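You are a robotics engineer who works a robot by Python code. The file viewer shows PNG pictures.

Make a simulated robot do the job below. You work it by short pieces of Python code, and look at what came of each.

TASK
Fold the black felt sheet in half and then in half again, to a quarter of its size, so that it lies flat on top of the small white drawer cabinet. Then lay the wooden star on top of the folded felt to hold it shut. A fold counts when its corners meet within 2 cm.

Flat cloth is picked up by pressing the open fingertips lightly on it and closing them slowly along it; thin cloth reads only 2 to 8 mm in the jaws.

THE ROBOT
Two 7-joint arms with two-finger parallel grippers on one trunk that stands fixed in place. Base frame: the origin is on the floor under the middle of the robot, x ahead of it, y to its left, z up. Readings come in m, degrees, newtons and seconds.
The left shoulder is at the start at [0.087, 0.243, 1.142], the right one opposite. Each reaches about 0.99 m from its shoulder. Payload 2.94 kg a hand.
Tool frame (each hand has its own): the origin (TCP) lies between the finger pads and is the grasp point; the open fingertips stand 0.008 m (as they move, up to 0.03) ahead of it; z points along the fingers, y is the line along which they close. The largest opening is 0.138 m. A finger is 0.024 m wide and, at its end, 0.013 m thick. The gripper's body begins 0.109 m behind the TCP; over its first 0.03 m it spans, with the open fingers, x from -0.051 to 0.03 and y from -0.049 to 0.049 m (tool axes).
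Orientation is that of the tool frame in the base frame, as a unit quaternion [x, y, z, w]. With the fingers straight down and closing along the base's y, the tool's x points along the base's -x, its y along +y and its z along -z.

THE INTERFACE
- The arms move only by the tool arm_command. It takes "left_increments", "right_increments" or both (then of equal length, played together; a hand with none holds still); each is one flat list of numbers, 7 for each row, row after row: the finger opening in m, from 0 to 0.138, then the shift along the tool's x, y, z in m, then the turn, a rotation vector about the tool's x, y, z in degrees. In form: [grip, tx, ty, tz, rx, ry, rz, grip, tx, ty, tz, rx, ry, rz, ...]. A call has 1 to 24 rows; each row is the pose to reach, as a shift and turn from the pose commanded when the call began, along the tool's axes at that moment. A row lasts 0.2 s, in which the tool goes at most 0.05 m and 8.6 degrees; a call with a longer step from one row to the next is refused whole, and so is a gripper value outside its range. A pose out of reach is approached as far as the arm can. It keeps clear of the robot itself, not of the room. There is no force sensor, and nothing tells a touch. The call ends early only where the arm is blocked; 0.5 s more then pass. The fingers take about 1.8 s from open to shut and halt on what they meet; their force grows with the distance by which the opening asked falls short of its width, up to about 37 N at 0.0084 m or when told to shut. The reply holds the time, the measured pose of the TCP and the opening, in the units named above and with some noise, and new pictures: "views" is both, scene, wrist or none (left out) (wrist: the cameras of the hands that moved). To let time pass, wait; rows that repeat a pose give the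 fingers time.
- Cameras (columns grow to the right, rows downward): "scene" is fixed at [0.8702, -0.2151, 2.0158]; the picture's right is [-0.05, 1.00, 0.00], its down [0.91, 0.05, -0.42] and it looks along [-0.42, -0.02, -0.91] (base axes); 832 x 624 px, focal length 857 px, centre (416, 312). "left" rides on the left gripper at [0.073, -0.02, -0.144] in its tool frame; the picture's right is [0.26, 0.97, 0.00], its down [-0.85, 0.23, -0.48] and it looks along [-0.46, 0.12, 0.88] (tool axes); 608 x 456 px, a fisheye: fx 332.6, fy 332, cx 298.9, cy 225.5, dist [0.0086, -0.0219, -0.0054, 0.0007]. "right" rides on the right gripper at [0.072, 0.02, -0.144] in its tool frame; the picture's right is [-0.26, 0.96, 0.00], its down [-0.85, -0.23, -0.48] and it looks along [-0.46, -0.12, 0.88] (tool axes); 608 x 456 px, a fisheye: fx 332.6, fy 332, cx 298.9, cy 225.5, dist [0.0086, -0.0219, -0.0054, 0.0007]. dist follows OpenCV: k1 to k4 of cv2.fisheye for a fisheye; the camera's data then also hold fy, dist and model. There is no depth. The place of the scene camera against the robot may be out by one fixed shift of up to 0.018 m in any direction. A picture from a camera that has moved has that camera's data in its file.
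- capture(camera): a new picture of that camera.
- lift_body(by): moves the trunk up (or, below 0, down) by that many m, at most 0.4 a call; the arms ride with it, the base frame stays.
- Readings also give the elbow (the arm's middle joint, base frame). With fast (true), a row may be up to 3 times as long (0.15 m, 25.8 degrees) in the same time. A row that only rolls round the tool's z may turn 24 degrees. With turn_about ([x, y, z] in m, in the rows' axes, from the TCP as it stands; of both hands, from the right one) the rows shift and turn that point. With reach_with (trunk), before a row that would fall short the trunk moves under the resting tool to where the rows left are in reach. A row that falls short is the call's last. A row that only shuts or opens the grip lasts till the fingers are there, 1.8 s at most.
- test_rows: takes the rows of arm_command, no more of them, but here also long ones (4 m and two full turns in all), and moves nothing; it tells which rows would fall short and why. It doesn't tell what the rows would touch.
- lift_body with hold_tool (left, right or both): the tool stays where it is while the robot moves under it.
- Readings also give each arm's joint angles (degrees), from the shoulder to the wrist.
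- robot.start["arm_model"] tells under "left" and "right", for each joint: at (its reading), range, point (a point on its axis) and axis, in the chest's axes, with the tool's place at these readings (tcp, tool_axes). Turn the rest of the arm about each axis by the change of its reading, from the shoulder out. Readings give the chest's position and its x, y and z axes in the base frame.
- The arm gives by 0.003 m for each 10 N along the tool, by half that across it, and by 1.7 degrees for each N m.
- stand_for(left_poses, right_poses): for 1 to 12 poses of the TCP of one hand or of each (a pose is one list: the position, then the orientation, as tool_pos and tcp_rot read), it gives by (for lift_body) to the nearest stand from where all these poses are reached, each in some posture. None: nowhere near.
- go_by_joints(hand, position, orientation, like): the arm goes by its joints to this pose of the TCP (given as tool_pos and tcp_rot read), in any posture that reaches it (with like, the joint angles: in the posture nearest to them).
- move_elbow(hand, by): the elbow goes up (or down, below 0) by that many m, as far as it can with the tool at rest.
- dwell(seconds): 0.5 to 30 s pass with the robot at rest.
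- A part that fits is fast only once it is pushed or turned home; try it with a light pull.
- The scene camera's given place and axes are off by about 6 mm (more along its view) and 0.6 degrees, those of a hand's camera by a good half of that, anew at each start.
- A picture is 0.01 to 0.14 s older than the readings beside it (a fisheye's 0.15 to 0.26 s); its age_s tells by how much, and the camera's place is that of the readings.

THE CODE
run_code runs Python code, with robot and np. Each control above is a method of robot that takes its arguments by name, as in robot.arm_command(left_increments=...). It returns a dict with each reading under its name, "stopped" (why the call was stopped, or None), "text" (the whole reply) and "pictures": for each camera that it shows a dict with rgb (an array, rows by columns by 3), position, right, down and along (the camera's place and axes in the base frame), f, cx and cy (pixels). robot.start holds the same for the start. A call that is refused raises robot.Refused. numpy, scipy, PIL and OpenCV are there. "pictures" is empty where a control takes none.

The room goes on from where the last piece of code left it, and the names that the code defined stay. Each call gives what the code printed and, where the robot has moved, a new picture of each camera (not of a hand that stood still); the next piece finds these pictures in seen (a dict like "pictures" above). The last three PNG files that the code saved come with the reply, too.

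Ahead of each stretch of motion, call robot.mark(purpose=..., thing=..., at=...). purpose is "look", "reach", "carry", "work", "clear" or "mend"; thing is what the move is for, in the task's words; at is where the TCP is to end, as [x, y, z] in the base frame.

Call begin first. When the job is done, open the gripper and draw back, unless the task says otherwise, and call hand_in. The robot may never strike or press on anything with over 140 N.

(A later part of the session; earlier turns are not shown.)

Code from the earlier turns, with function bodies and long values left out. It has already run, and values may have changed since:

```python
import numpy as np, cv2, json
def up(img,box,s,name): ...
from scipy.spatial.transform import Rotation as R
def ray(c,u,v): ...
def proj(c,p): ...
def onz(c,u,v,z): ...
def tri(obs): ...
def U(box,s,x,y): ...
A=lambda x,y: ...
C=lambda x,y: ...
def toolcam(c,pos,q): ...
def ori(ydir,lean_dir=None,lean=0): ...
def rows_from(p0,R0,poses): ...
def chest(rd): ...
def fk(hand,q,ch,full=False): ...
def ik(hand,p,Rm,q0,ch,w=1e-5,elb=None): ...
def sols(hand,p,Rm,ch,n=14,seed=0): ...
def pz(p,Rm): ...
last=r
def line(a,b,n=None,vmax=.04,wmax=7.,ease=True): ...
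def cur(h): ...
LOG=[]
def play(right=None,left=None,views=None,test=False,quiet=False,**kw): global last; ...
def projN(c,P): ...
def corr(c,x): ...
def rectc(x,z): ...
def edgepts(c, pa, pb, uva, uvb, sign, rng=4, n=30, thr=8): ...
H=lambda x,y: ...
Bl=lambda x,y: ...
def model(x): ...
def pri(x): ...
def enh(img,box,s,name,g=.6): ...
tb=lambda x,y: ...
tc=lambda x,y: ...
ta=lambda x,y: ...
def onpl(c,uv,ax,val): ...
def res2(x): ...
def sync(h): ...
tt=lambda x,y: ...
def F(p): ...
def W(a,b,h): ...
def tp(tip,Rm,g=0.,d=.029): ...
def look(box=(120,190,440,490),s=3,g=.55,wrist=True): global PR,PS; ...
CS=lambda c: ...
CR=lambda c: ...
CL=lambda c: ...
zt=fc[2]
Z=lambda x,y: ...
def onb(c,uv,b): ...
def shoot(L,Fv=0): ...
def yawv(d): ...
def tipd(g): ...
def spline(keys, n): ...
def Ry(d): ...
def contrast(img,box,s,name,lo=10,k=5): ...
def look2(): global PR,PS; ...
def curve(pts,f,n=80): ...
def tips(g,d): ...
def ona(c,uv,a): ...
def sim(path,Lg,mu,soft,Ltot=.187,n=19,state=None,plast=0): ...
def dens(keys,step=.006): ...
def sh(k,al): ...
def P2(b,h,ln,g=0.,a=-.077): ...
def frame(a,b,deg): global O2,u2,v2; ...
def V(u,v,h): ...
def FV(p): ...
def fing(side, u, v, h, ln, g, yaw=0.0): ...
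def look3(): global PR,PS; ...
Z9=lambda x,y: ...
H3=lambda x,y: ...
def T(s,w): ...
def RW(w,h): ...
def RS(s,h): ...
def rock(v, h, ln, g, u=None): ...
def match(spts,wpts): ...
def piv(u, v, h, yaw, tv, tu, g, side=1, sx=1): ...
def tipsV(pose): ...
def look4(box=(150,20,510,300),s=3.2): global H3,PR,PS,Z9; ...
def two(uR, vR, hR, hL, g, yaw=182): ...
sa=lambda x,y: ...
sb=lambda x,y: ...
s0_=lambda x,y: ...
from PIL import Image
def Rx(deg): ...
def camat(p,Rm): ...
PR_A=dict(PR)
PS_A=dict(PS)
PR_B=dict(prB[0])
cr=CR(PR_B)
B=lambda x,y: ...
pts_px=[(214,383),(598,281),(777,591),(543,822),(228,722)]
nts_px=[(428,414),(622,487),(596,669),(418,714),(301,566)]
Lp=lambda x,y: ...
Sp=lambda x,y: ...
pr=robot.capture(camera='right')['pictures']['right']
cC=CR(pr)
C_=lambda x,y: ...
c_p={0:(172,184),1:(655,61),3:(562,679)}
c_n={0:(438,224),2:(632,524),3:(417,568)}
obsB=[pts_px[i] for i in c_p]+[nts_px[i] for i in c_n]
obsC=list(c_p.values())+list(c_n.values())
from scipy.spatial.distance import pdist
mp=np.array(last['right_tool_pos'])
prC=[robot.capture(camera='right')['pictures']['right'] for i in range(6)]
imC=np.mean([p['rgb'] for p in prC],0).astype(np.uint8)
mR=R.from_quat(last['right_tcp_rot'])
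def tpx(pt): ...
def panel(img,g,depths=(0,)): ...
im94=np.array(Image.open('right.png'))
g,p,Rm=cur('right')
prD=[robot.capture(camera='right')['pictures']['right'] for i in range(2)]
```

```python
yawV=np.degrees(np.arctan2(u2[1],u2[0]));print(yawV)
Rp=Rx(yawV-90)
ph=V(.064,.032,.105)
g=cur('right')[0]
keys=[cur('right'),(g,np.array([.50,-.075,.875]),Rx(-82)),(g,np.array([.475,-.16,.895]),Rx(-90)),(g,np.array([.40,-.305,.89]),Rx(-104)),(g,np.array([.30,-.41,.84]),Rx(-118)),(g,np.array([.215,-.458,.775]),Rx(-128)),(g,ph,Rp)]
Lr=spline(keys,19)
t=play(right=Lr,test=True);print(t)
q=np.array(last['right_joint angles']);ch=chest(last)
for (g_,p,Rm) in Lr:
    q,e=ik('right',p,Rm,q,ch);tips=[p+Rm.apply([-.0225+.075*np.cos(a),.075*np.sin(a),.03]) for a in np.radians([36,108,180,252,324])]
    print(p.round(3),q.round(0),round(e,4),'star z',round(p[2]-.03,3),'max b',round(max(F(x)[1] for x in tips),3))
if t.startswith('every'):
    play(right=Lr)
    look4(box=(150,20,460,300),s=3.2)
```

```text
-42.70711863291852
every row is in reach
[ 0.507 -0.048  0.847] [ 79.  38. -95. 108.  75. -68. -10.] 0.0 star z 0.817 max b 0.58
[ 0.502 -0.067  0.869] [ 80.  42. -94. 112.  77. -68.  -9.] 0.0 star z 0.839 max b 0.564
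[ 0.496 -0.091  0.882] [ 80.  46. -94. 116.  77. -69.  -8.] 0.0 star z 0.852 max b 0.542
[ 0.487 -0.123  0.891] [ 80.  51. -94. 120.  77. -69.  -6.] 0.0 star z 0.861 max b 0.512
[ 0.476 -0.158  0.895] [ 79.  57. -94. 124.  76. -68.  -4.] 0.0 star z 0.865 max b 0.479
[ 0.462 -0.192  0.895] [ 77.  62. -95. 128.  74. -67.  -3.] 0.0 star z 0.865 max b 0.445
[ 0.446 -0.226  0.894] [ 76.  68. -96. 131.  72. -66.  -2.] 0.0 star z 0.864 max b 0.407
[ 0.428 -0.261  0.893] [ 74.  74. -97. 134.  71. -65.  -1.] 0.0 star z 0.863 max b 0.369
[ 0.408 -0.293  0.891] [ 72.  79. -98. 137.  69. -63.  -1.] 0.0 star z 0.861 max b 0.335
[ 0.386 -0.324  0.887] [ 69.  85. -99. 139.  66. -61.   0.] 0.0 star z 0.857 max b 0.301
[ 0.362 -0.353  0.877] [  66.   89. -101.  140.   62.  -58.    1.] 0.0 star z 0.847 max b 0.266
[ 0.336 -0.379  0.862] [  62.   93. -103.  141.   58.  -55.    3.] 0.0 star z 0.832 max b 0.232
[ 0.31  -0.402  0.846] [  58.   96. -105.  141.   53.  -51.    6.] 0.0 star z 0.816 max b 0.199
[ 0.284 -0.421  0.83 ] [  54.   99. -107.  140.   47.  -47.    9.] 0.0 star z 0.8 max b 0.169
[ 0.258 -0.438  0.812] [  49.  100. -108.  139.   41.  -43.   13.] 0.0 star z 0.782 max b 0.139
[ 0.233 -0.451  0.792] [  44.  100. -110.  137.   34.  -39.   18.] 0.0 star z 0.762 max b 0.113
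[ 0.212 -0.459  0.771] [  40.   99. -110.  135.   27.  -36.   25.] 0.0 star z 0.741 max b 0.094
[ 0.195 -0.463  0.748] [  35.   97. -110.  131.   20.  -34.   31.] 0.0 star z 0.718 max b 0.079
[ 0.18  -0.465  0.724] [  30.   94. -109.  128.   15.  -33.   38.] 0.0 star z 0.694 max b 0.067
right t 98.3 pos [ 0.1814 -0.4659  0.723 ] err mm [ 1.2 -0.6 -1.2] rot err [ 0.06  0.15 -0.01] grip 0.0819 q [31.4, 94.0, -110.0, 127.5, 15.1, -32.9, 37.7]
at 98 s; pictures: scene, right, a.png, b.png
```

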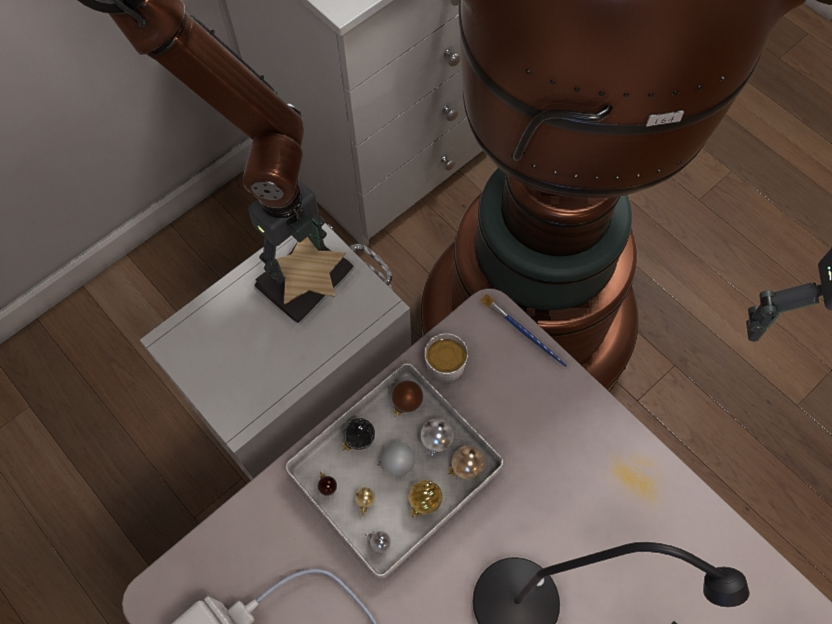

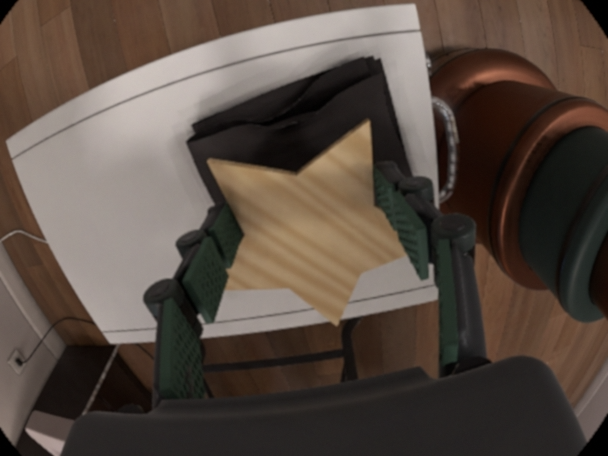

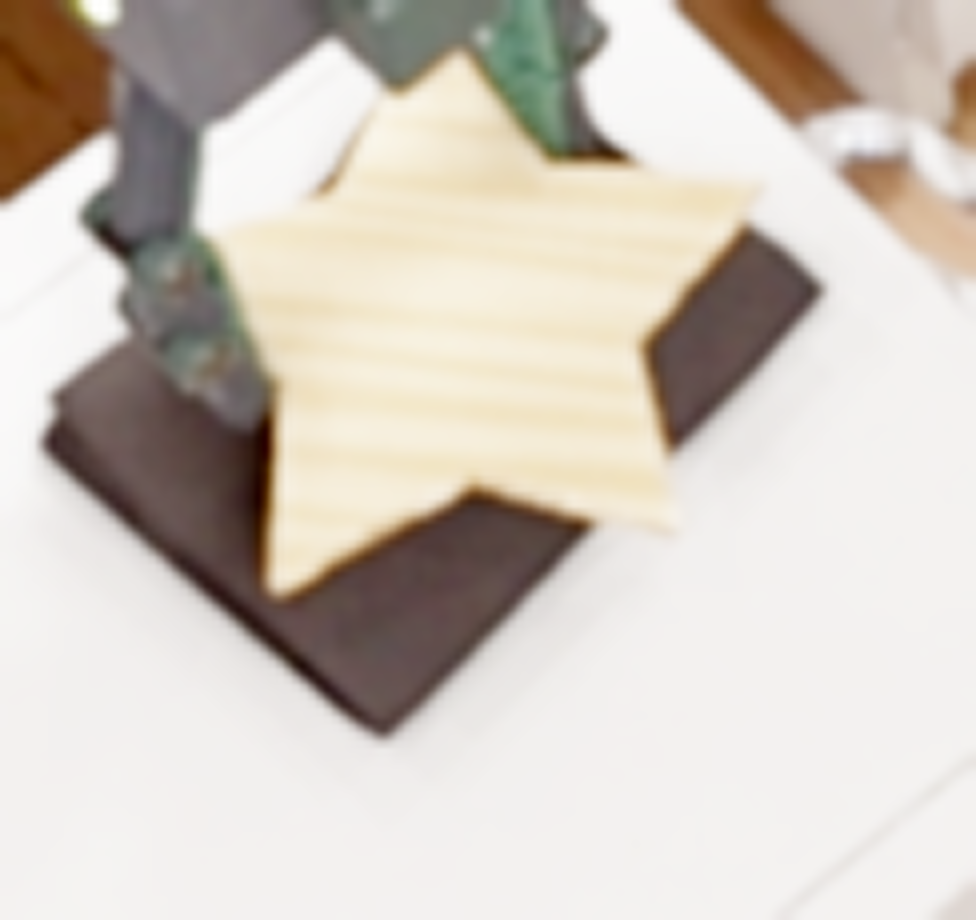

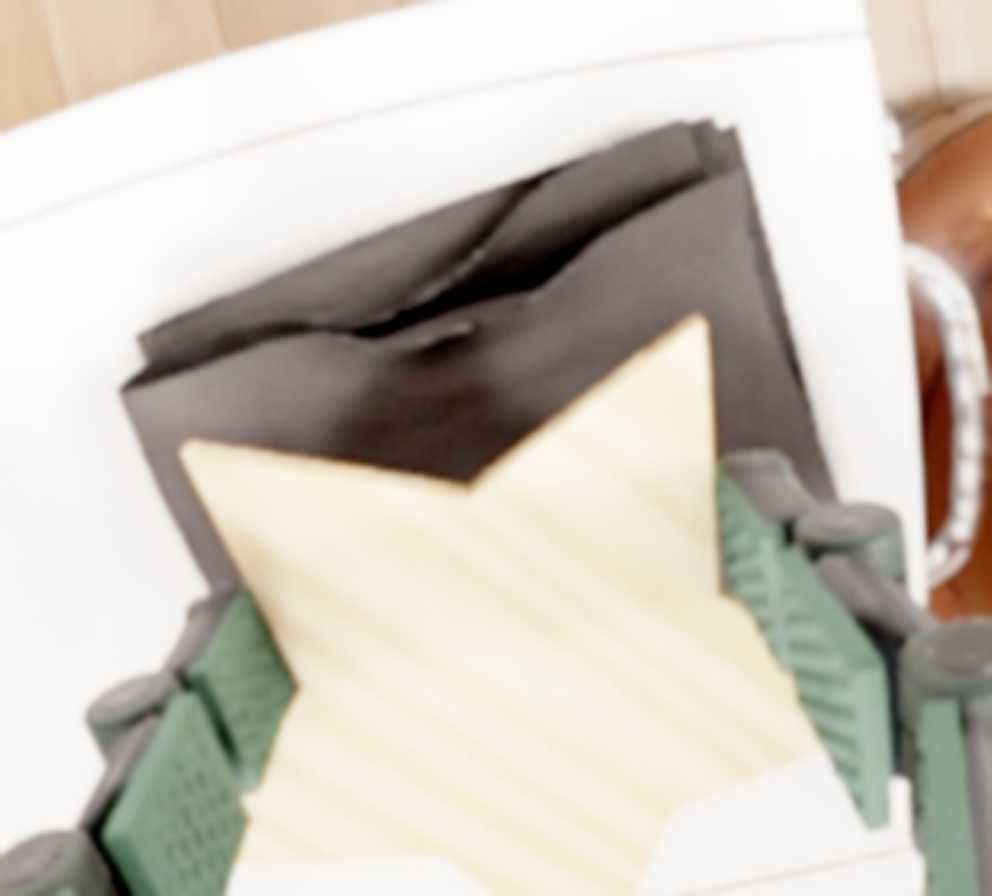

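```python
PR_E=dict(PR);PR_E['rgb']=np.mean([robot.capture(camera='right')['pictures']['right']['rgb'] for i in range(6)],0)
contrast(PR_E['rgb'],(300,45,400,115),10,'a.png',lo=5,k=6)
contrast(PR_E['rgb'],(180,80,330,170),7,'b.png',lo=5,k=6)
cE=CR(PR_E);cA=CR(PR_A);cSA=CS(PS_A)
E_=lambda x,y:U((150,20),3.2,x,y);A_=lambda x,y:U((345,125),9,x,y);S_=lambda x,y:U((270,228),15,x,y)
Ac={'top':(232,858),'mid':(283,825),'out':(347,803)};Sc={'top':(610,105),'mid':(563,112),'out':(503,120)}
for e in[(684,120),(714,119),(735,127),(745,170)]:
    for k in Ac:
        p,res=tri([(cE,*E_(*e)),(cA,*A_(*Ac[k]))]);p2,res2=tri([(cE,*E_(*e)),(cSA,*S_(*Sc[k]))])
        print(e,k,FV(p).round(4),round(res[0],4),'| scene',FV(p2).round(4),round(res2[0],4))
    print('   on h=.002',FV(onz(cE,*E_(*e),zt+.002)).round(4))
Z=lambda x,y:U((250,230),8,x,y)
for e,s_ in[((120,388),(53,400)),((137,336),(42,442))]:
    p,res=tri([(cE,*E_(*e)),(cSA,*Z(*s_))]);print('spine',FV(p).round(4),res)
p,res=tri([(cE,*E_(120,388)),(cA,*U((220,10),3.6,794,302))]);print('spine top',FV(p).round(4),res)
for e,a in[((455,332),(487,188)),((510,297),(398,340)),((535,291),(370,455)),((455,332),(440,250))]:
    p,res=tri([(cE,*E_(*e)),(cA,*A_(*a))]);print('lip',FV(p).round(4),np.round(res,4))
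```

```text
(684, 120) top [-0.0021 -0.0334  0.0055] 0.0061 | scene [-0.001  -0.0346  0.0039] 0.0045
(684, 120) mid [ 0.0014 -0.0348  0.0071] 0.0026 | scene [ 0.0025 -0.0353  0.0085] 0.0018
(684, 120) out [ 0.0061 -0.0359  0.0145] 0.0008 | scene [ 0.0069 -0.0361  0.0148] 0.0016
   on h=.002 [ 0.0031 -0.0355  0.002 ]
(714, 119) top [-0.0063 -0.0336  0.0025] 0.0027 | scene [-0.0045 -0.0343  0.0036] 0.0011
(714, 119) mid [-0.0023 -0.0347  0.0058] 0.0007 | scene [-0.0008 -0.0348  0.0088] 0.0015
(714, 119) out [ 0.0029 -0.0356  0.0147] 0.004 | scene [ 0.0039 -0.0355  0.0159] 0.0048
   on h=.002 [-0.0037 -0.0344  0.002 ]
(735, 127) top [-0.0076 -0.0318  0.0057] 0.0003 | scene [-0.0056 -0.0321  0.0078] 0.0012
(735, 127) mid [-0.0033 -0.0326  0.0099] 0.003 | scene [-0.0018 -0.0326  0.0133] 0.0037
(735, 127) out [ 0.0021 -0.0334  0.0195] 0.0062 | scene [ 0.0031 -0.0332  0.0207] 0.0069
   on h=.002 [-0.0081 -0.0317  0.002 ]
(745, 170) top [-0.0022 -0.0233  0.0248] 0.0009 | scene [-0.0013 -0.0233  0.0247] 0.0018
(745, 170) mid [ 0.0018 -0.0243  0.0289] 0.004 | scene [ 0.0024 -0.024   0.0298] 0.0043
(745, 170) out [ 0.0068 -0.0252  0.0374] 0.0069 | scene [ 0.0071 -0.0249  0.0367] 0.0074
   on h=.002 [-0.0082 -0.0214  0.002 ]
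spine [ 0.1341 -0.0146  0.0376] [np.float64(0.0008745174526744071), np.float64(0.0008745174526742667)]
spine [ 0.1371 -0.0219  0.0103] [np.float64(0.001226675888121233), np.float64(0.0012266758881211693)]
spine top [ 0.1346 -0.0136  0.0346] [np.float64(8.93667567023766e-05), np.float64(8.936675670258689e-05)]
lip [ 0.0695 -0.0053  0.0283] [0.0059 0.0059]
lip [ 0.0538 -0.0081  0.0235] [0.0029 0.0029]
lip [ 0.0461 -0.0088  0.0336] [0.0004 0.0004]
lip [ 0.0656 -0.0047  0.0303] [0.002 0.002]
at 98 s; pictures: a.png, b.png
```

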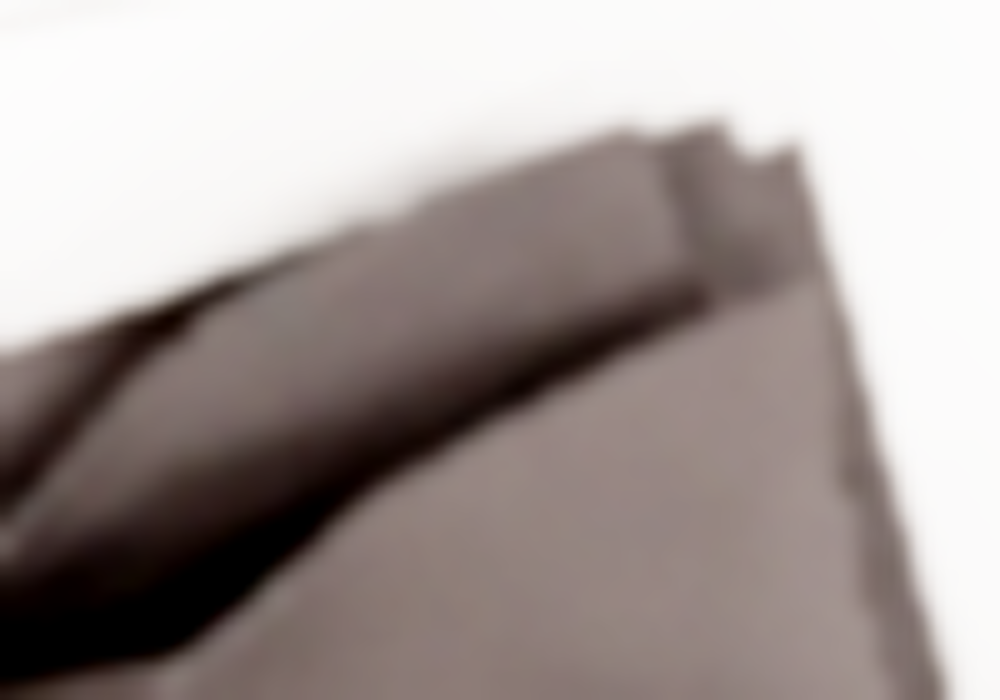

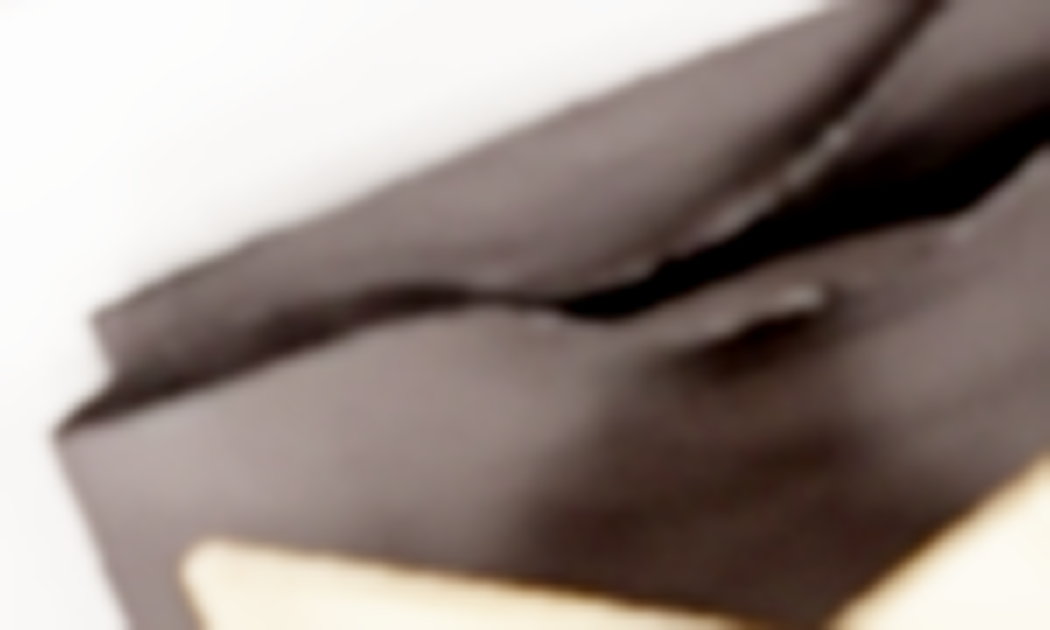

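```python
# star in the tool frame
def intool(px):
    o,d=ray(cC,*px);o=mR.inv().apply(o-mp);d=mR.inv().apply(d);return o+d*(.0227-o[2])/d[2]
Pt=np.array([intool(C_(*p)) for p in[(172,184),(655,61),(562,679)]]);Nt=np.array([intool(C_(*p)) for p in[(438,224),(632,524),(417,568)]])
print(Pt.round(4),Nt.round(4))
sc_t=np.array([-.0222,(Pt[:,1].sum()+Nt[:,1].sum())/6,.0287]);print(sc_t)
Rl=R.from_rotvec(Rp.apply([0,1,0])*np.radians(-4))*Rp
if Rl.apply([1,0,0])[2]>0: Rl=R.from_rotvec(Rp.apply([0,1,0])*np.radians(4))*Rp
pl_=V(.056,.037,.0155)-Rl.apply(sc_t)
print('TCP',FV(pl_).round(4),[FV(pl_+Rl.apply(sc_t+[.075*np.cos(a),.075*np.sin(a),0])).round(3) for a in np.radians([36,108,180,252,324])])
g=cur('right')[0]
L=spline([cur('right'),(g,pl_+[0,0,.028],Rl),(g,pl_,Rl)],6)
t=play(right=L,test=True);print(t)
robot.mark(purpose='carry',thing='wooden star',at=[float(v) for v in pl_])
if t.startswith('every'):
    play(right=L)
    look4(box=(130,20,470,340),s=3)
```

```text
[[ 0.0369 -0.0428  0.0227]
 [ 0.0362  0.0427  0.0227]
 [-0.0956 -0.0009  0.0227]] [[ 0.0171  0.0002  0.0227]
 [-0.0552  0.0218  0.0227]
 [-0.0548 -0.024   0.0227]]
[-0.0222 -0.0005  0.0287]
TCP [0.0555 0.0129 0.0426] [array([ 0.012, -0.024,  0.011]), array([-0.015,  0.06 ,  0.017]), array([0.056, 0.112, 0.021]), array([0.127, 0.06 , 0.017]), array([ 0.1  , -0.024,  0.011])]
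every row is in reach
right t 100.0 pos [ 0.1609 -0.4747  0.6639] err mm [-0.1 -1.1  2.1] rot err [-0.36 -0.04  0.03] grip 0.0819 q [18.8, 87.8, -103.2, 114.9, -0.5, -23.9, 49.2]
at 100 s; pictures: scene, right, a.png, b.png
```

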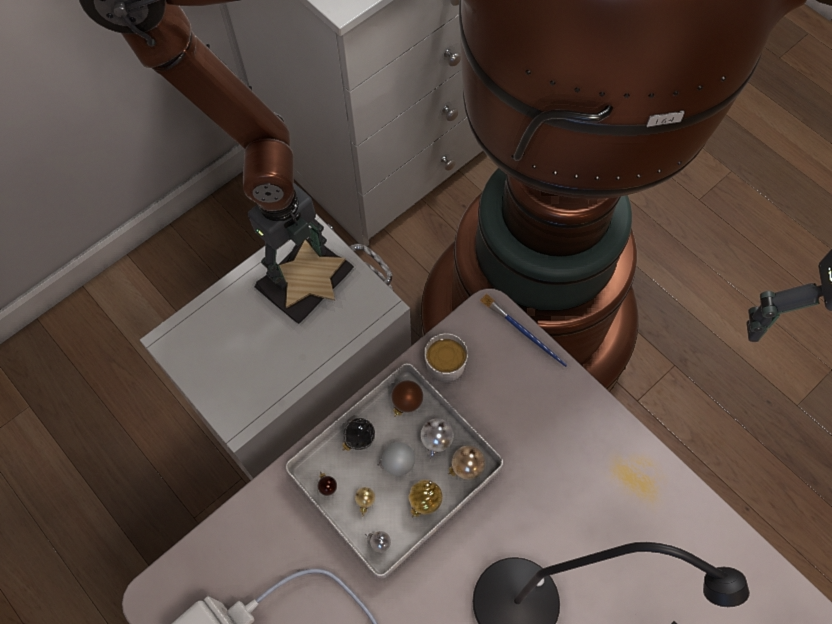

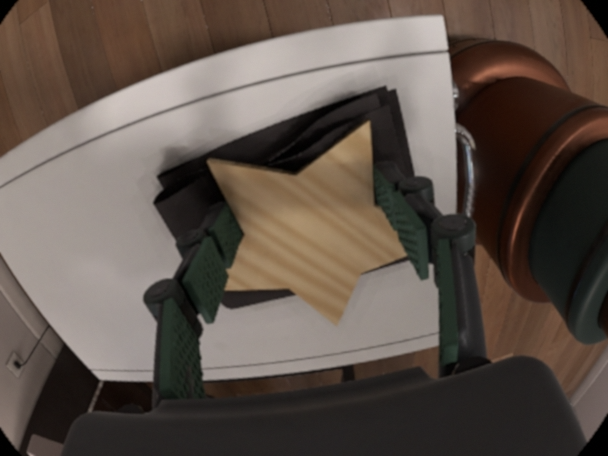

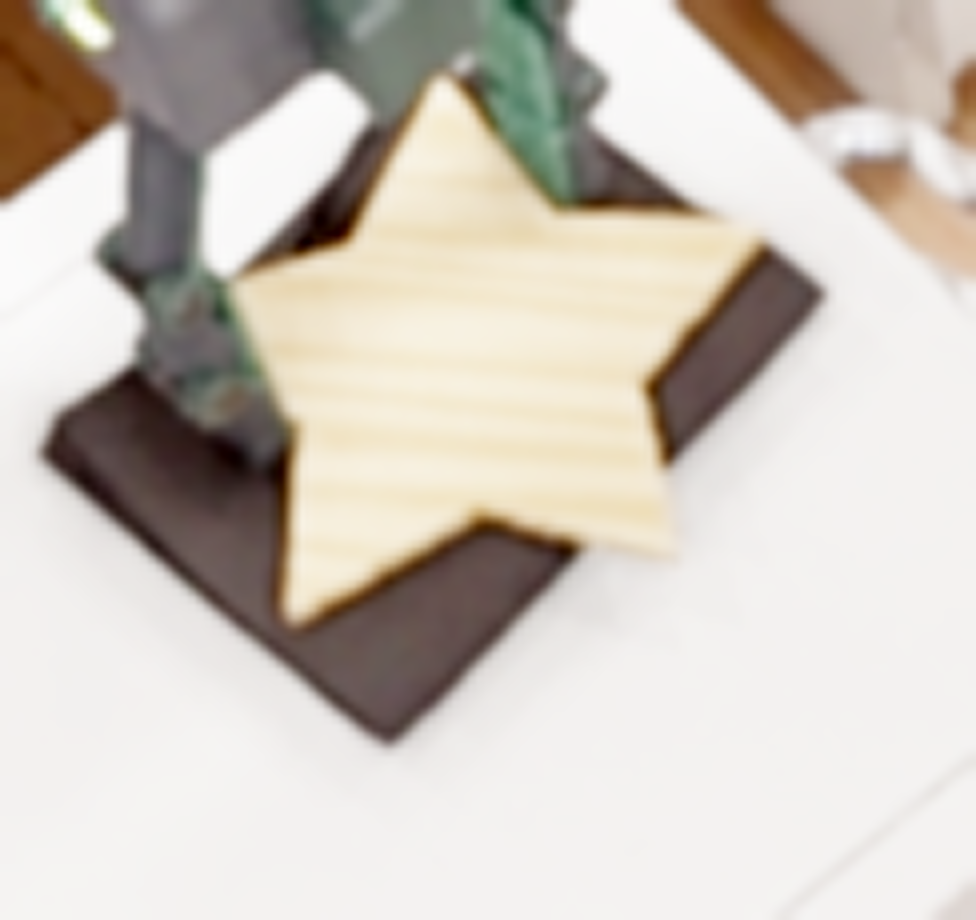

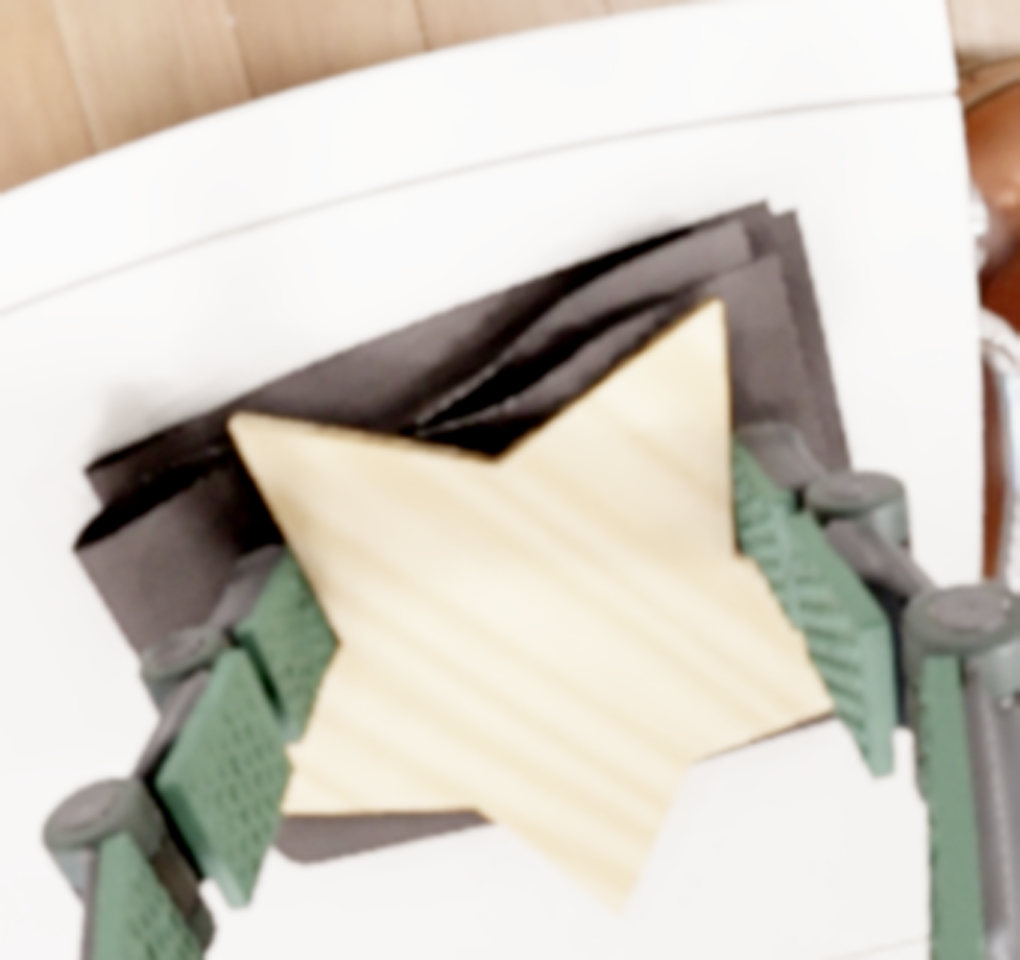

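```python
PR_F=dict(PR);PS_F=dict(PS);cF=CR(PR_F);cSF=CS(PS_F)
G_=lambda x,y:U((130,20),3,x,y)
for e in[(767,199),(798,210),(741,218),(778,254)]:
    print(e,[FV(onz(cF,*G_(*e),zt+h)).round(4) for h in(.002,.008,.014,.02)])
for e,s_ in[((74,548),(55,418)),((82,468),(40,455))]:
    p,res=tri([(cF,*G_(*e)),(cSF,*Z(*s_))]);print('spine',FV(p).round(4),np.round(res,4))
print(FV(np.array(last['right_tool_pos'])).round(4))
```

```text
(767, 199) [array([-0.0051, -0.035 ,  0.002 ]), array([-0.0038, -0.0361,  0.008 ]), array([-0.0024, -0.0372,  0.014 ]), array([-0.0011, -0.0384,  0.02  ])]
(798, 210) [array([-0.0106, -0.0318,  0.002 ]), array([-0.0091, -0.033 ,  0.008 ]), array([-0.0075, -0.0343,  0.014 ]), array([-0.006 , -0.0355,  0.02  ])]
(741, 218) [array([ 0.0004, -0.0324,  0.002 ]), array([ 0.0016, -0.0336,  0.008 ]), array([ 0.0027, -0.0348,  0.014 ]), array([ 0.0039, -0.036 ,  0.02  ])]
(778, 254) [array([-0.0053, -0.0242,  0.002 ]), array([-0.0039, -0.0257,  0.008 ]), array([-0.0026, -0.0272,  0.014 ]), array([-0.0012, -0.0287,  0.02  ])]
spine [ 0.1344 -0.014   0.0298] [0.002 0.002]
spine [ 0.1386 -0.0214  0.0063] [0.0016 0.0016]
[0.0562 0.012  0.0447]
at 100 s; pictures: none, as the robot has not moved
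```

```python
g,p,Rm=cur('right')
p1=p+[0,0,-.003]
play(right=[(g,p1,Rm)])
robot.mark(purpose='clear',thing='wooden star',at=[float(v) for v in p1+[0,0,.035]])
L=[(.094,p1,Rm),(.106,p1+[0,0,.006],Rm),(.118,p1+[0,0,.02],Rm),(.124,p1+[0,0,.035],Rm)]
play(right=L)
look4(box=(140,20,460,320),s=3.2)
```

```text
right t 100.7 pos [ 0.1594 -0.4752  0.6612] err mm [-1.6 -1.6  2.4] rot err [-0.4   0.07  0.03] grip 0.0819 q [18.7, 87.5, -103.2, 114.6, -0.5, -24.1, 49.2]
right t 102.2 pos [ 0.1607 -0.4727  0.6944] err mm [-0.3  0.9  0.6] rot err [ 0.06  0.15 -0.  ] grip 0.1241 q [20.5, 92.4, -104.2, 120.2, 1.4, -24.3, 47.0]
at 102 s; pictures: scene, right, a.png, b.png
```

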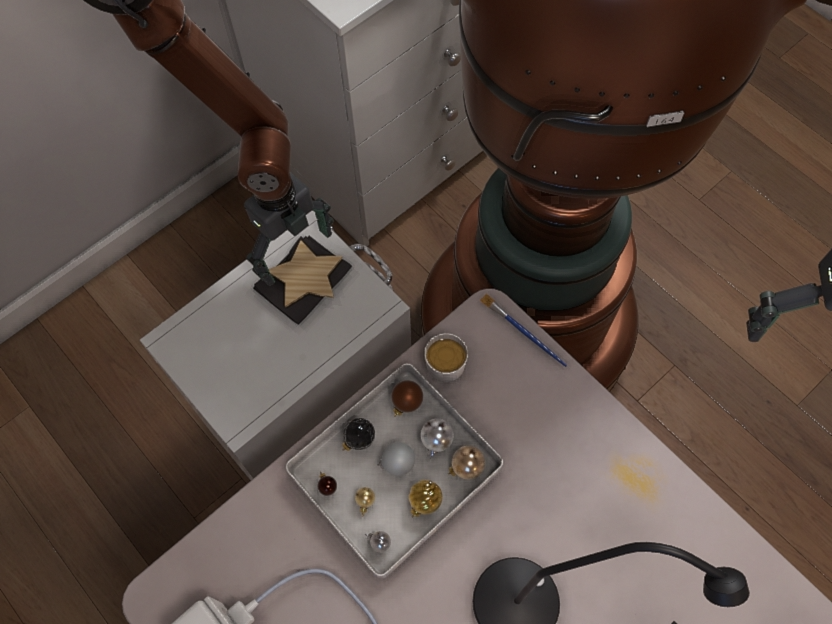

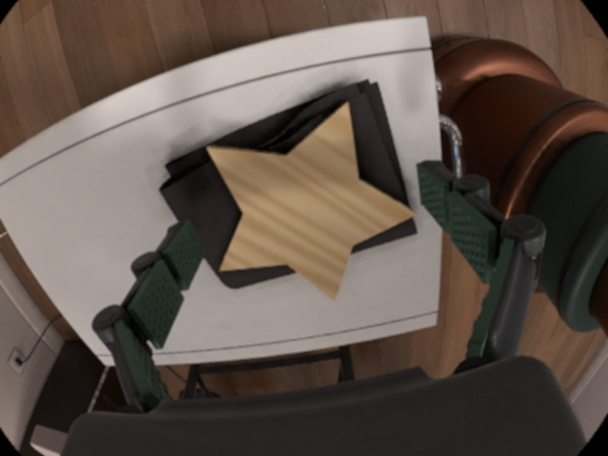

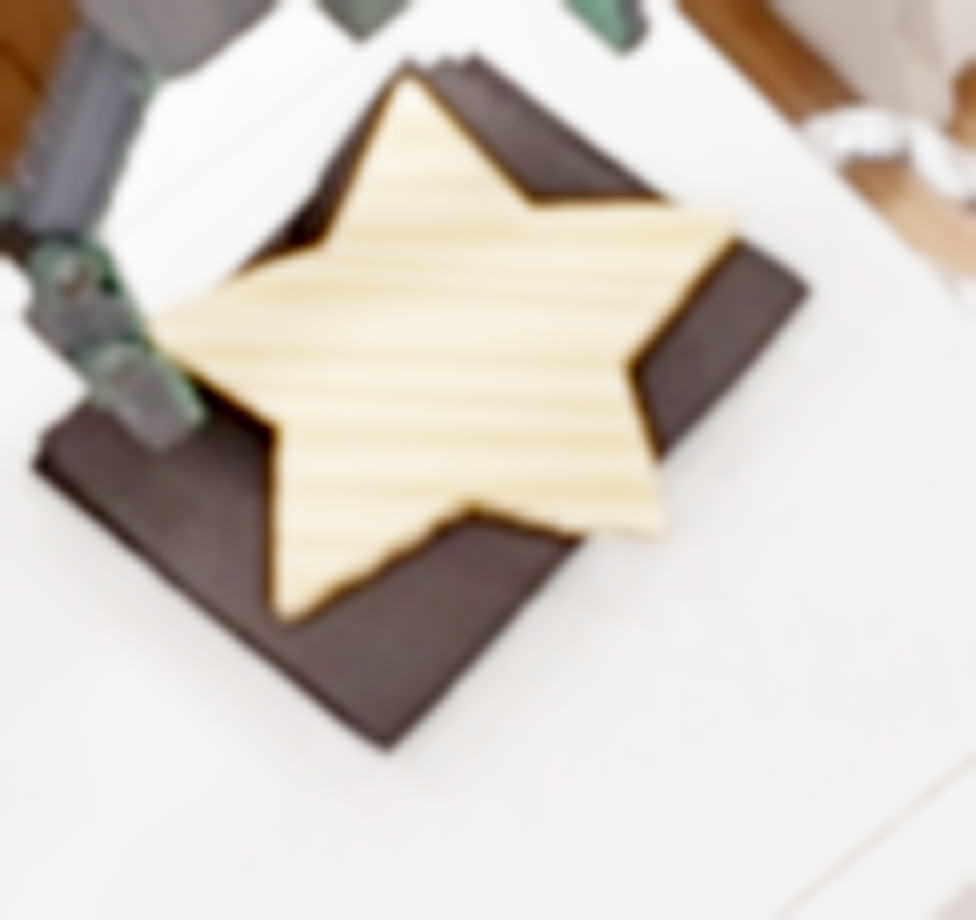

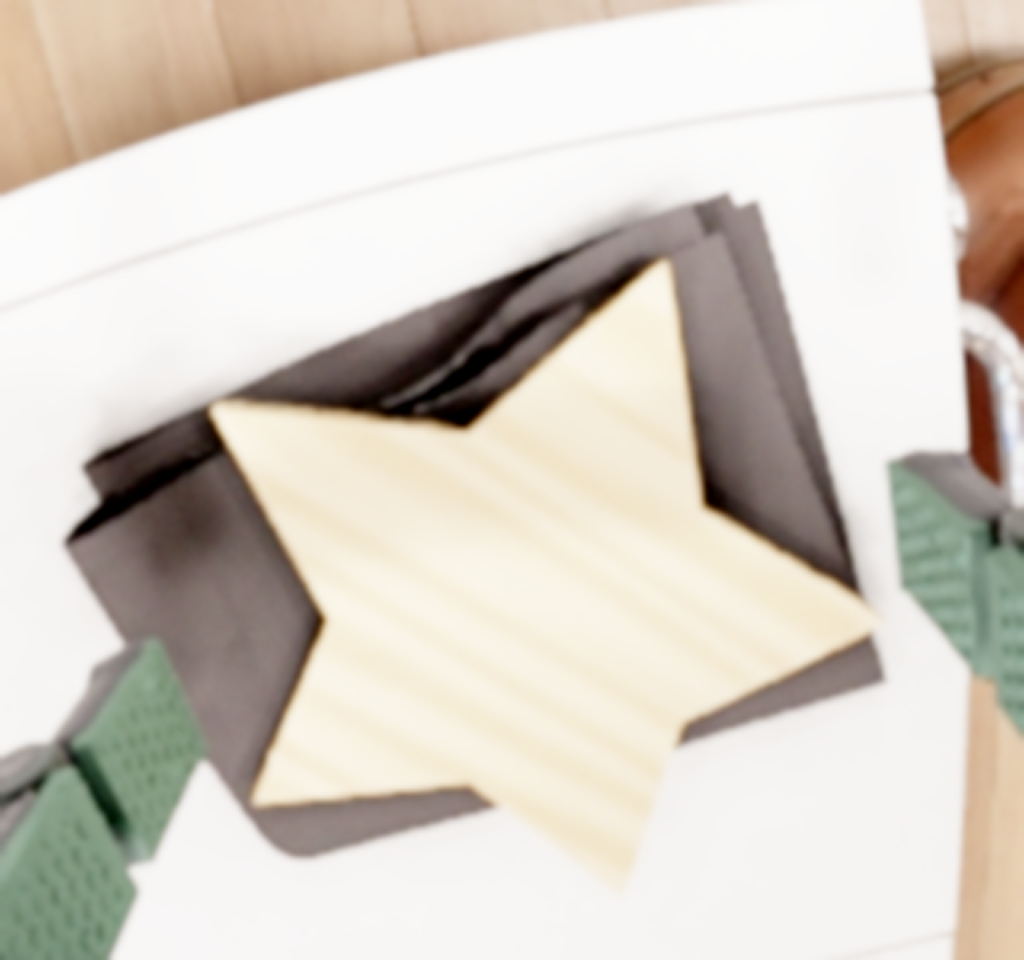

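```python
PR_G=dict(PR);PS_G=dict(PS)
PR_G['rgb']=np.mean([robot.capture(camera='right')['pictures']['right']['rgb'] for i in range(6)],0)
PS_G['rgb']=np.mean([robot.capture(camera='scene')['pictures']['scene']['rgb'] for i in range(6)],0)
cG=CR(PR_G);cSG=CS(PS_G);K_=lambda x,y:U((140,20),3.2,x,y)
st=[]
for e,s_ in[((666,256),(410,62)),((884,620),(752,208)),((620,897),(670,540)),((248,806),(285,627)),((208,407),(140,320)),((466,431),(327,243)),((703,506),(530,208)),((682,725),(628,365)),((469,784),(472,498)),((326,618),(280,425))]:
    p,res=tri([(cG,*K_(*e)),(cSG,*Z(*s_))]);st.append(FV(p));print('star',FV(p).round(4),round(res[0],4))
st=np.array(st);print('centre',st.mean(0).round(4),'plane',np.linalg.lstsq(np.c_[st[:,:2],np.ones(10)],st[:,2],rcond=None)[0].round(4))
for nm,e,s_ in[('spine top',(65,542),(42,437)),('spine low',(82,465),(30,465)),('top',(723,233),(475,52)),('L1',(758,201),(475,52)),('L2',(730,192),(443,58)),('L3',(698,204),(410,58)),('near fold',(886,681),(811,290)),('far fold',(295,857),(387,753))]:
    p,res=tri([(cG,*K_(*e)),(cSG,*Z(*s_))]);print(nm,FV(p).round(4),round(res[0],4))
for e in[(758,201),(730,192),(698,204),(723,233)]:
    print(e,[FV(onz(cG,*K_(*e),zt+h)).round(4) for h in(.002,.008,.014,.02)])
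contrast(PR_G['rgb'],(310,65,400,140),11,'a.png',lo=5,k=6)
contrast(PS_G['rgb'],(285,228,330,262),22,'b.png',lo=15,k=5)
```

```text
star [ 0.0171 -0.0305  0.0259] 0.0001
star [-0.0134  0.0539  0.0269] 0.0005
star [0.0573 0.1073 0.0355] 0.0017
star [0.1323 0.0617 0.0315] 0.0009
star [ 0.1054 -0.0247  0.0239] 0.0009
star [ 0.061  -0.0077  0.026 ] 0.001
star [0.0215 0.0184 0.0268] 0.0016
star [0.0342 0.0658 0.0306] 0.001
star [0.0818 0.0673 0.0327] 0.0011
star [0.0993 0.0217 0.0286] 0.0015
centre [0.0597 0.0333 0.0288] plane [0.0155 0.0723 0.0255]
spine top [ 0.1415 -0.0113  0.0343] 0.0004
spine low [ 0.1433 -0.0194  0.011 ] 0.0007
top [ 0.0022 -0.0293  0.0119] 0.0016
L1 [-0.0038 -0.0333  0.0038] 0.002
L2 [ 0.0023 -0.0366  0.0051] 0.0027
L3 [ 0.0104 -0.0371  0.0142] 0.0027
near fold [-0.013   0.0753  0.0189] 0.0023
far fold [0.1344 0.0929 0.0153] 0.0005
(758, 201) [array([-0.0062, -0.0327,  0.002 ]), array([-0.005 , -0.0337,  0.008 ]), array([-0.0037, -0.0348,  0.014 ]), array([-0.0025, -0.0358,  0.02  ])]
(730, 192) [array([-0.001 , -0.0356,  0.002 ]), array([ 0.0001, -0.0366,  0.008 ]), array([ 0.0012, -0.0375,  0.014 ]), array([ 0.0023, -0.0385,  0.02  ])]
(698, 204) [array([ 0.0059, -0.0345,  0.002 ]), array([ 0.0067, -0.0355,  0.008 ]), array([ 0.0076, -0.0365,  0.014 ]), array([ 0.0085, -0.0375,  0.02  ])]
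(723, 233) [array([ 0.0022, -0.0276,  0.002 ]), array([ 0.0031, -0.0288,  0.008 ]), array([ 0.0041, -0.03  ,  0.014 ]), array([ 0.0051, -0.0312,  0.02  ])]
at 102 s; pictures: a.png, b.png
```

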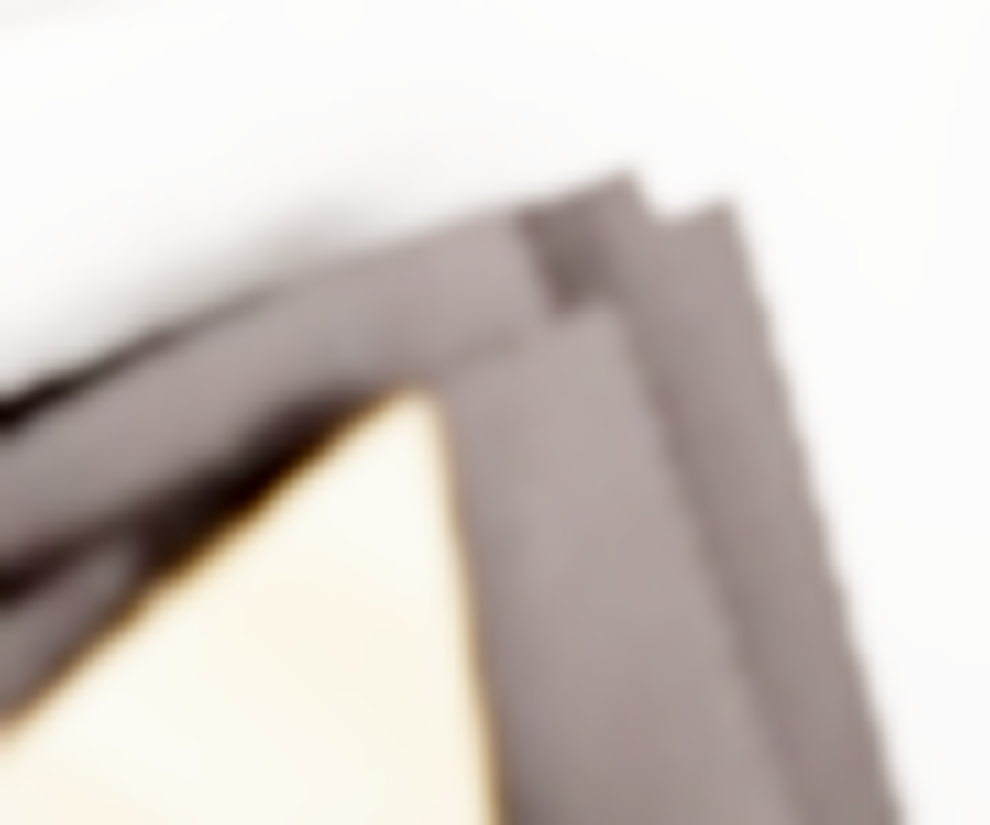

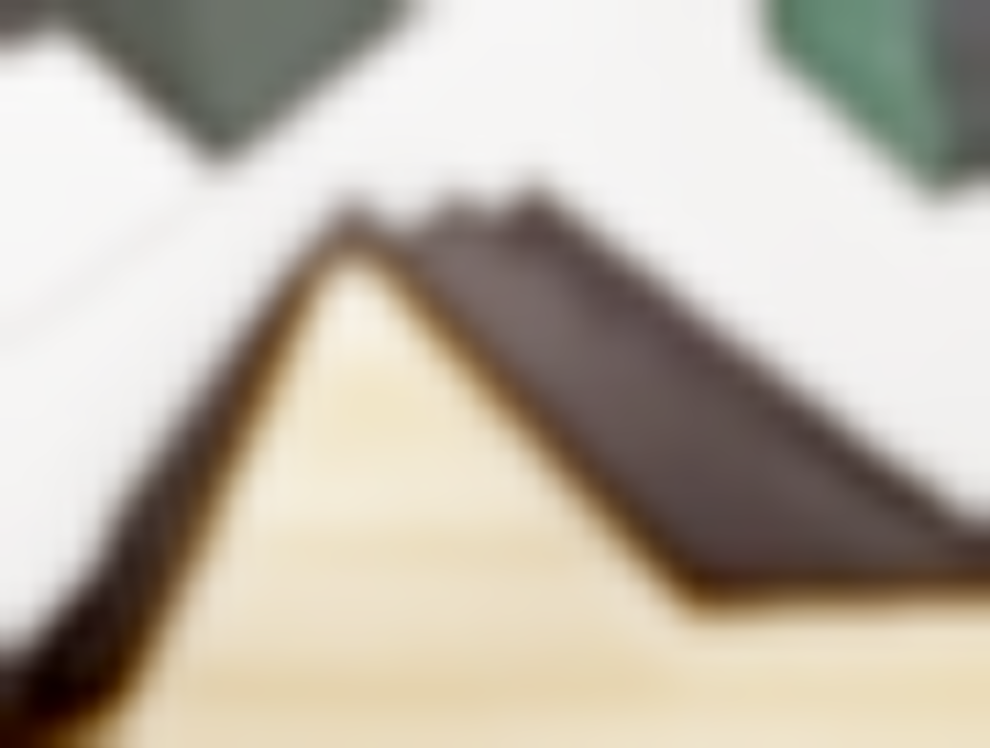

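```python
for h,t_,pc,pm,g_,gm in LOG[-24:]:
    if h=='right': print(t_,'cmd',FV(pc).round(4),'meas',FV(pm).round(4),g_,gm,'tip h',round(FV(pm)[2]-tipd(gm),4))
contrast(PR_G['rgb'],(150,135,240,215),11,'a.png',lo=3,k=7)
contrast(PS_G['rgb'],(248,265,308,328),15,'b.png',lo=10,k=7)
```

```text
57.7 cmd [ 0.0829 -0.0047  0.0317] meas [ 0.0831 -0.006   0.0342] 0.06 0.0595 tip h 0.0055
59.2 cmd [0.0814 0.0152 0.0493] meas [0.0821 0.0141 0.0494] 0.06 0.0595 tip h 0.0207
60.5 cmd [ 0.0828 -0.0027  0.0577] meas [ 0.0839 -0.004   0.058 ] 0.06 0.0595 tip h 0.0293
61.4 cmd [ 0.0831 -0.0067  0.0718] meas [ 0.0827 -0.0059  0.0718] 0.068 0.0678 tip h 0.044
64.1 cmd [0.0771 0.0697 0.0344] meas [0.0759 0.0701 0.0366] 0.04 0.0395 tip h 0.0067
66.0 cmd [0.0744 0.019  0.0562] meas [0.0748 0.0155 0.0567] 0.04 0.0397 tip h 0.0268
67.5 cmd [0.0685 0.008  0.0819] meas [0.0692 0.0074 0.0832] 0.04 0.0396 tip h 0.0533
71.0 cmd [0.0822 0.0325 0.0635] meas [0.0831 0.0312 0.0625] 0.065574 0.0656 tip h 0.0344
74.1 cmd [0.0745 0.0681 0.0559] meas [0.0752 0.067  0.0569] 0.081 0.0809 tip h 0.031
75.6 cmd [0.0798 0.0793 0.03  ] meas [0.0826 0.0794 0.0344] 0.081 0.0817 tip h 0.0087
76.9 cmd [0.078  0.0788 0.0759] meas [0.079  0.0775 0.0751] 0.081 0.0809 tip h 0.0492
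79.6 cmd [0.0311 0.0601 0.0532] meas [0.0309 0.0606 0.0537] 0.04 0.0397 tip h 0.0238
81.4 cmd [0.0276 0.0746 0.0334] meas [0.0275 0.0734 0.0354] 0.051 0.0509 tip h 0.006
83.2 cmd [0.0284 0.0522 0.027 ] meas [0.0285 0.0512 0.0273] 0.094 0.0941 tip h 0.004
84.6 cmd [0.0284 0.0522 0.082 ] meas [0.0282 0.0507 0.0831] 0.094 0.0941 tip h 0.0598
86.5 cmd [0.0332 0.068  0.1658] meas [0.0343 0.0661 0.1664] 0.112 0.1118 tip h 0.1479
90.4 cmd [0.0148 0.5705 0.2108] meas [0.0136 0.5695 0.2116] 0.112 0.1118 tip h 0.1931
92.6 cmd [0.0147 0.5724 0.1488] meas [0.0136 0.5708 0.1501] 0.066 0.0819 tip h 0.1244
93.9 cmd [0.0147 0.5724 0.2008] meas [0.0139 0.5705 0.201 ] 0.066 0.0819 tip h 0.1753
98.3 cmd [0.064 0.032 0.105] meas [0.0653 0.0323 0.1038] 0.066 0.0819 tip h 0.0781
100.0 cmd [0.0555 0.0129 0.0426] meas [0.0562 0.012  0.0447] 0.066 0.0819 tip h 0.019
100.7 cmd [0.0555 0.0129 0.0396] meas [0.0554 0.0106 0.042 ] 0.066 0.0819 tip h 0.0163
102.2 cmd [0.0555 0.0129 0.0746] meas [0.0547 0.0133 0.0752] 0.124 0.1241 tip h 0.061
at 102 s; pictures: a.png, b.png
```

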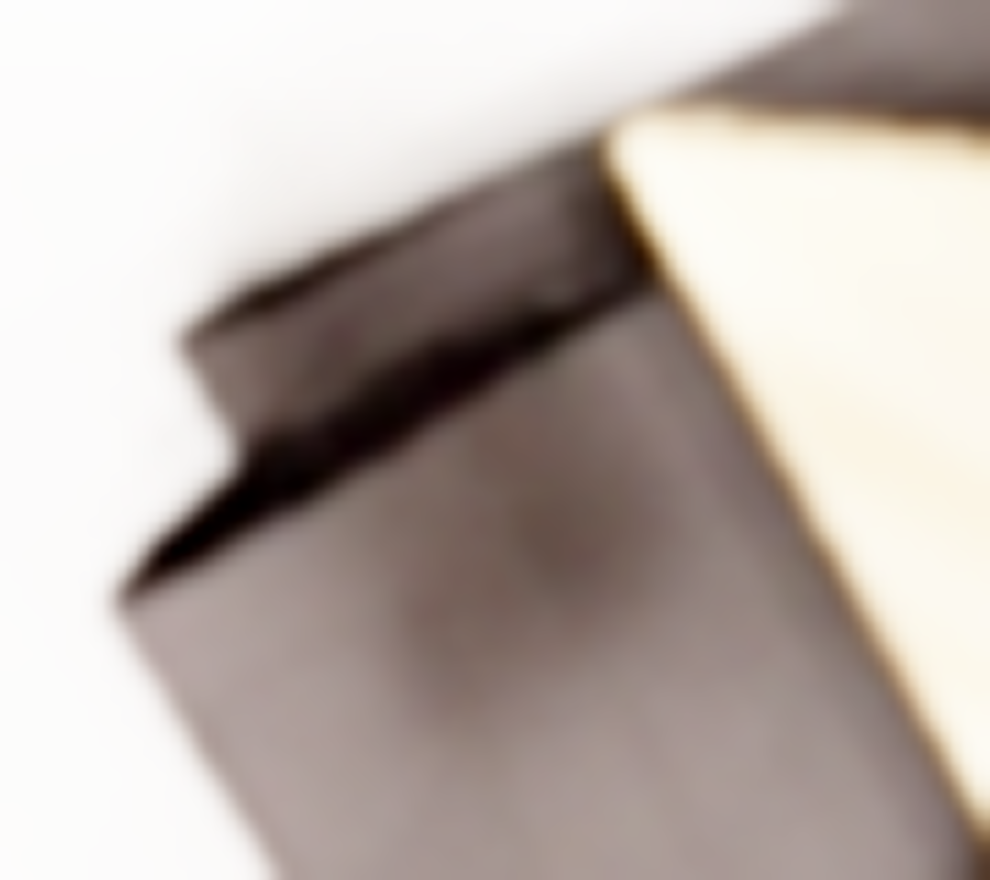

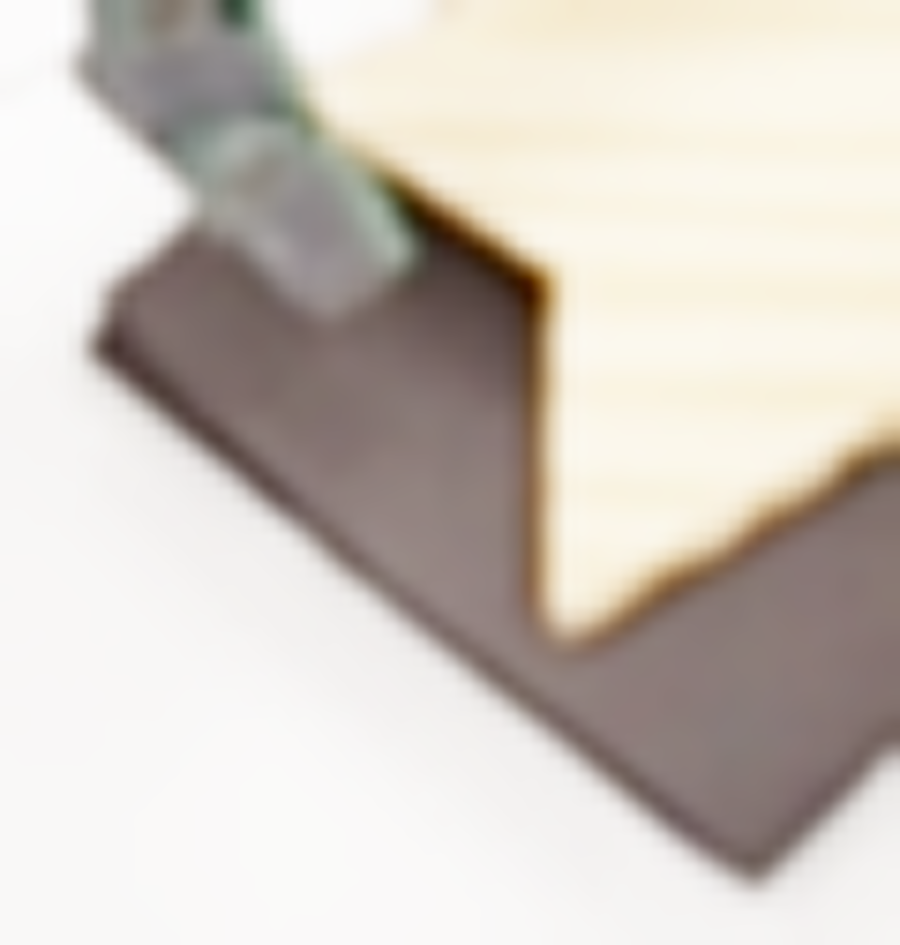

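```python
Rd=R.from_rotvec(v2*np.radians(3))*Rp
ft=np.array([0,-.0755,.008])
def fk_(u,v,h): return (.138,V(u,v,h)-Rd.apply(ft),Rd)
print('other tip',FV(fk_(.138,-.0045,.005)[1]+Rd.apply([0,.069,.008])).round(4))
L=line(cur('right'),fk_(.133,-.002,.040),n=2)+[fk_(.136,-.0035,.022),fk_(.1375,-.0045,.011),fk_(.138,-.0045,.005)]
t=play(right=L,test=True);print(t)
robot.mark(purpose='work',thing='black felt sheet',at=[float(v) for v in L[-1][1]])
if t.startswith('every'):
    play(right=L)
    print('tip',FV(np.array(last['right_tool_pos'])+R.from_quat(last['right_tcp_rot']).apply(ft)).round(4))
    look4(box=(90,40,510,380),s=2.4)
```

```text
other tip [-0.0063 -0.0045  0.0126]
every row is in reach
right t 103.6 pos [ 0.1554 -0.4912  0.637 ] err mm [0.7 0.2 0.9] rot err [-0.22  0.22  0.  ] grip 0.138 q [25.1, 84.0, -109.5, 110.3, 11.7, -22.8, 41.5]
tip [ 0.1383 -0.0039  0.0059]
at 104 s; pictures: scene, right, a.png, b.png
```

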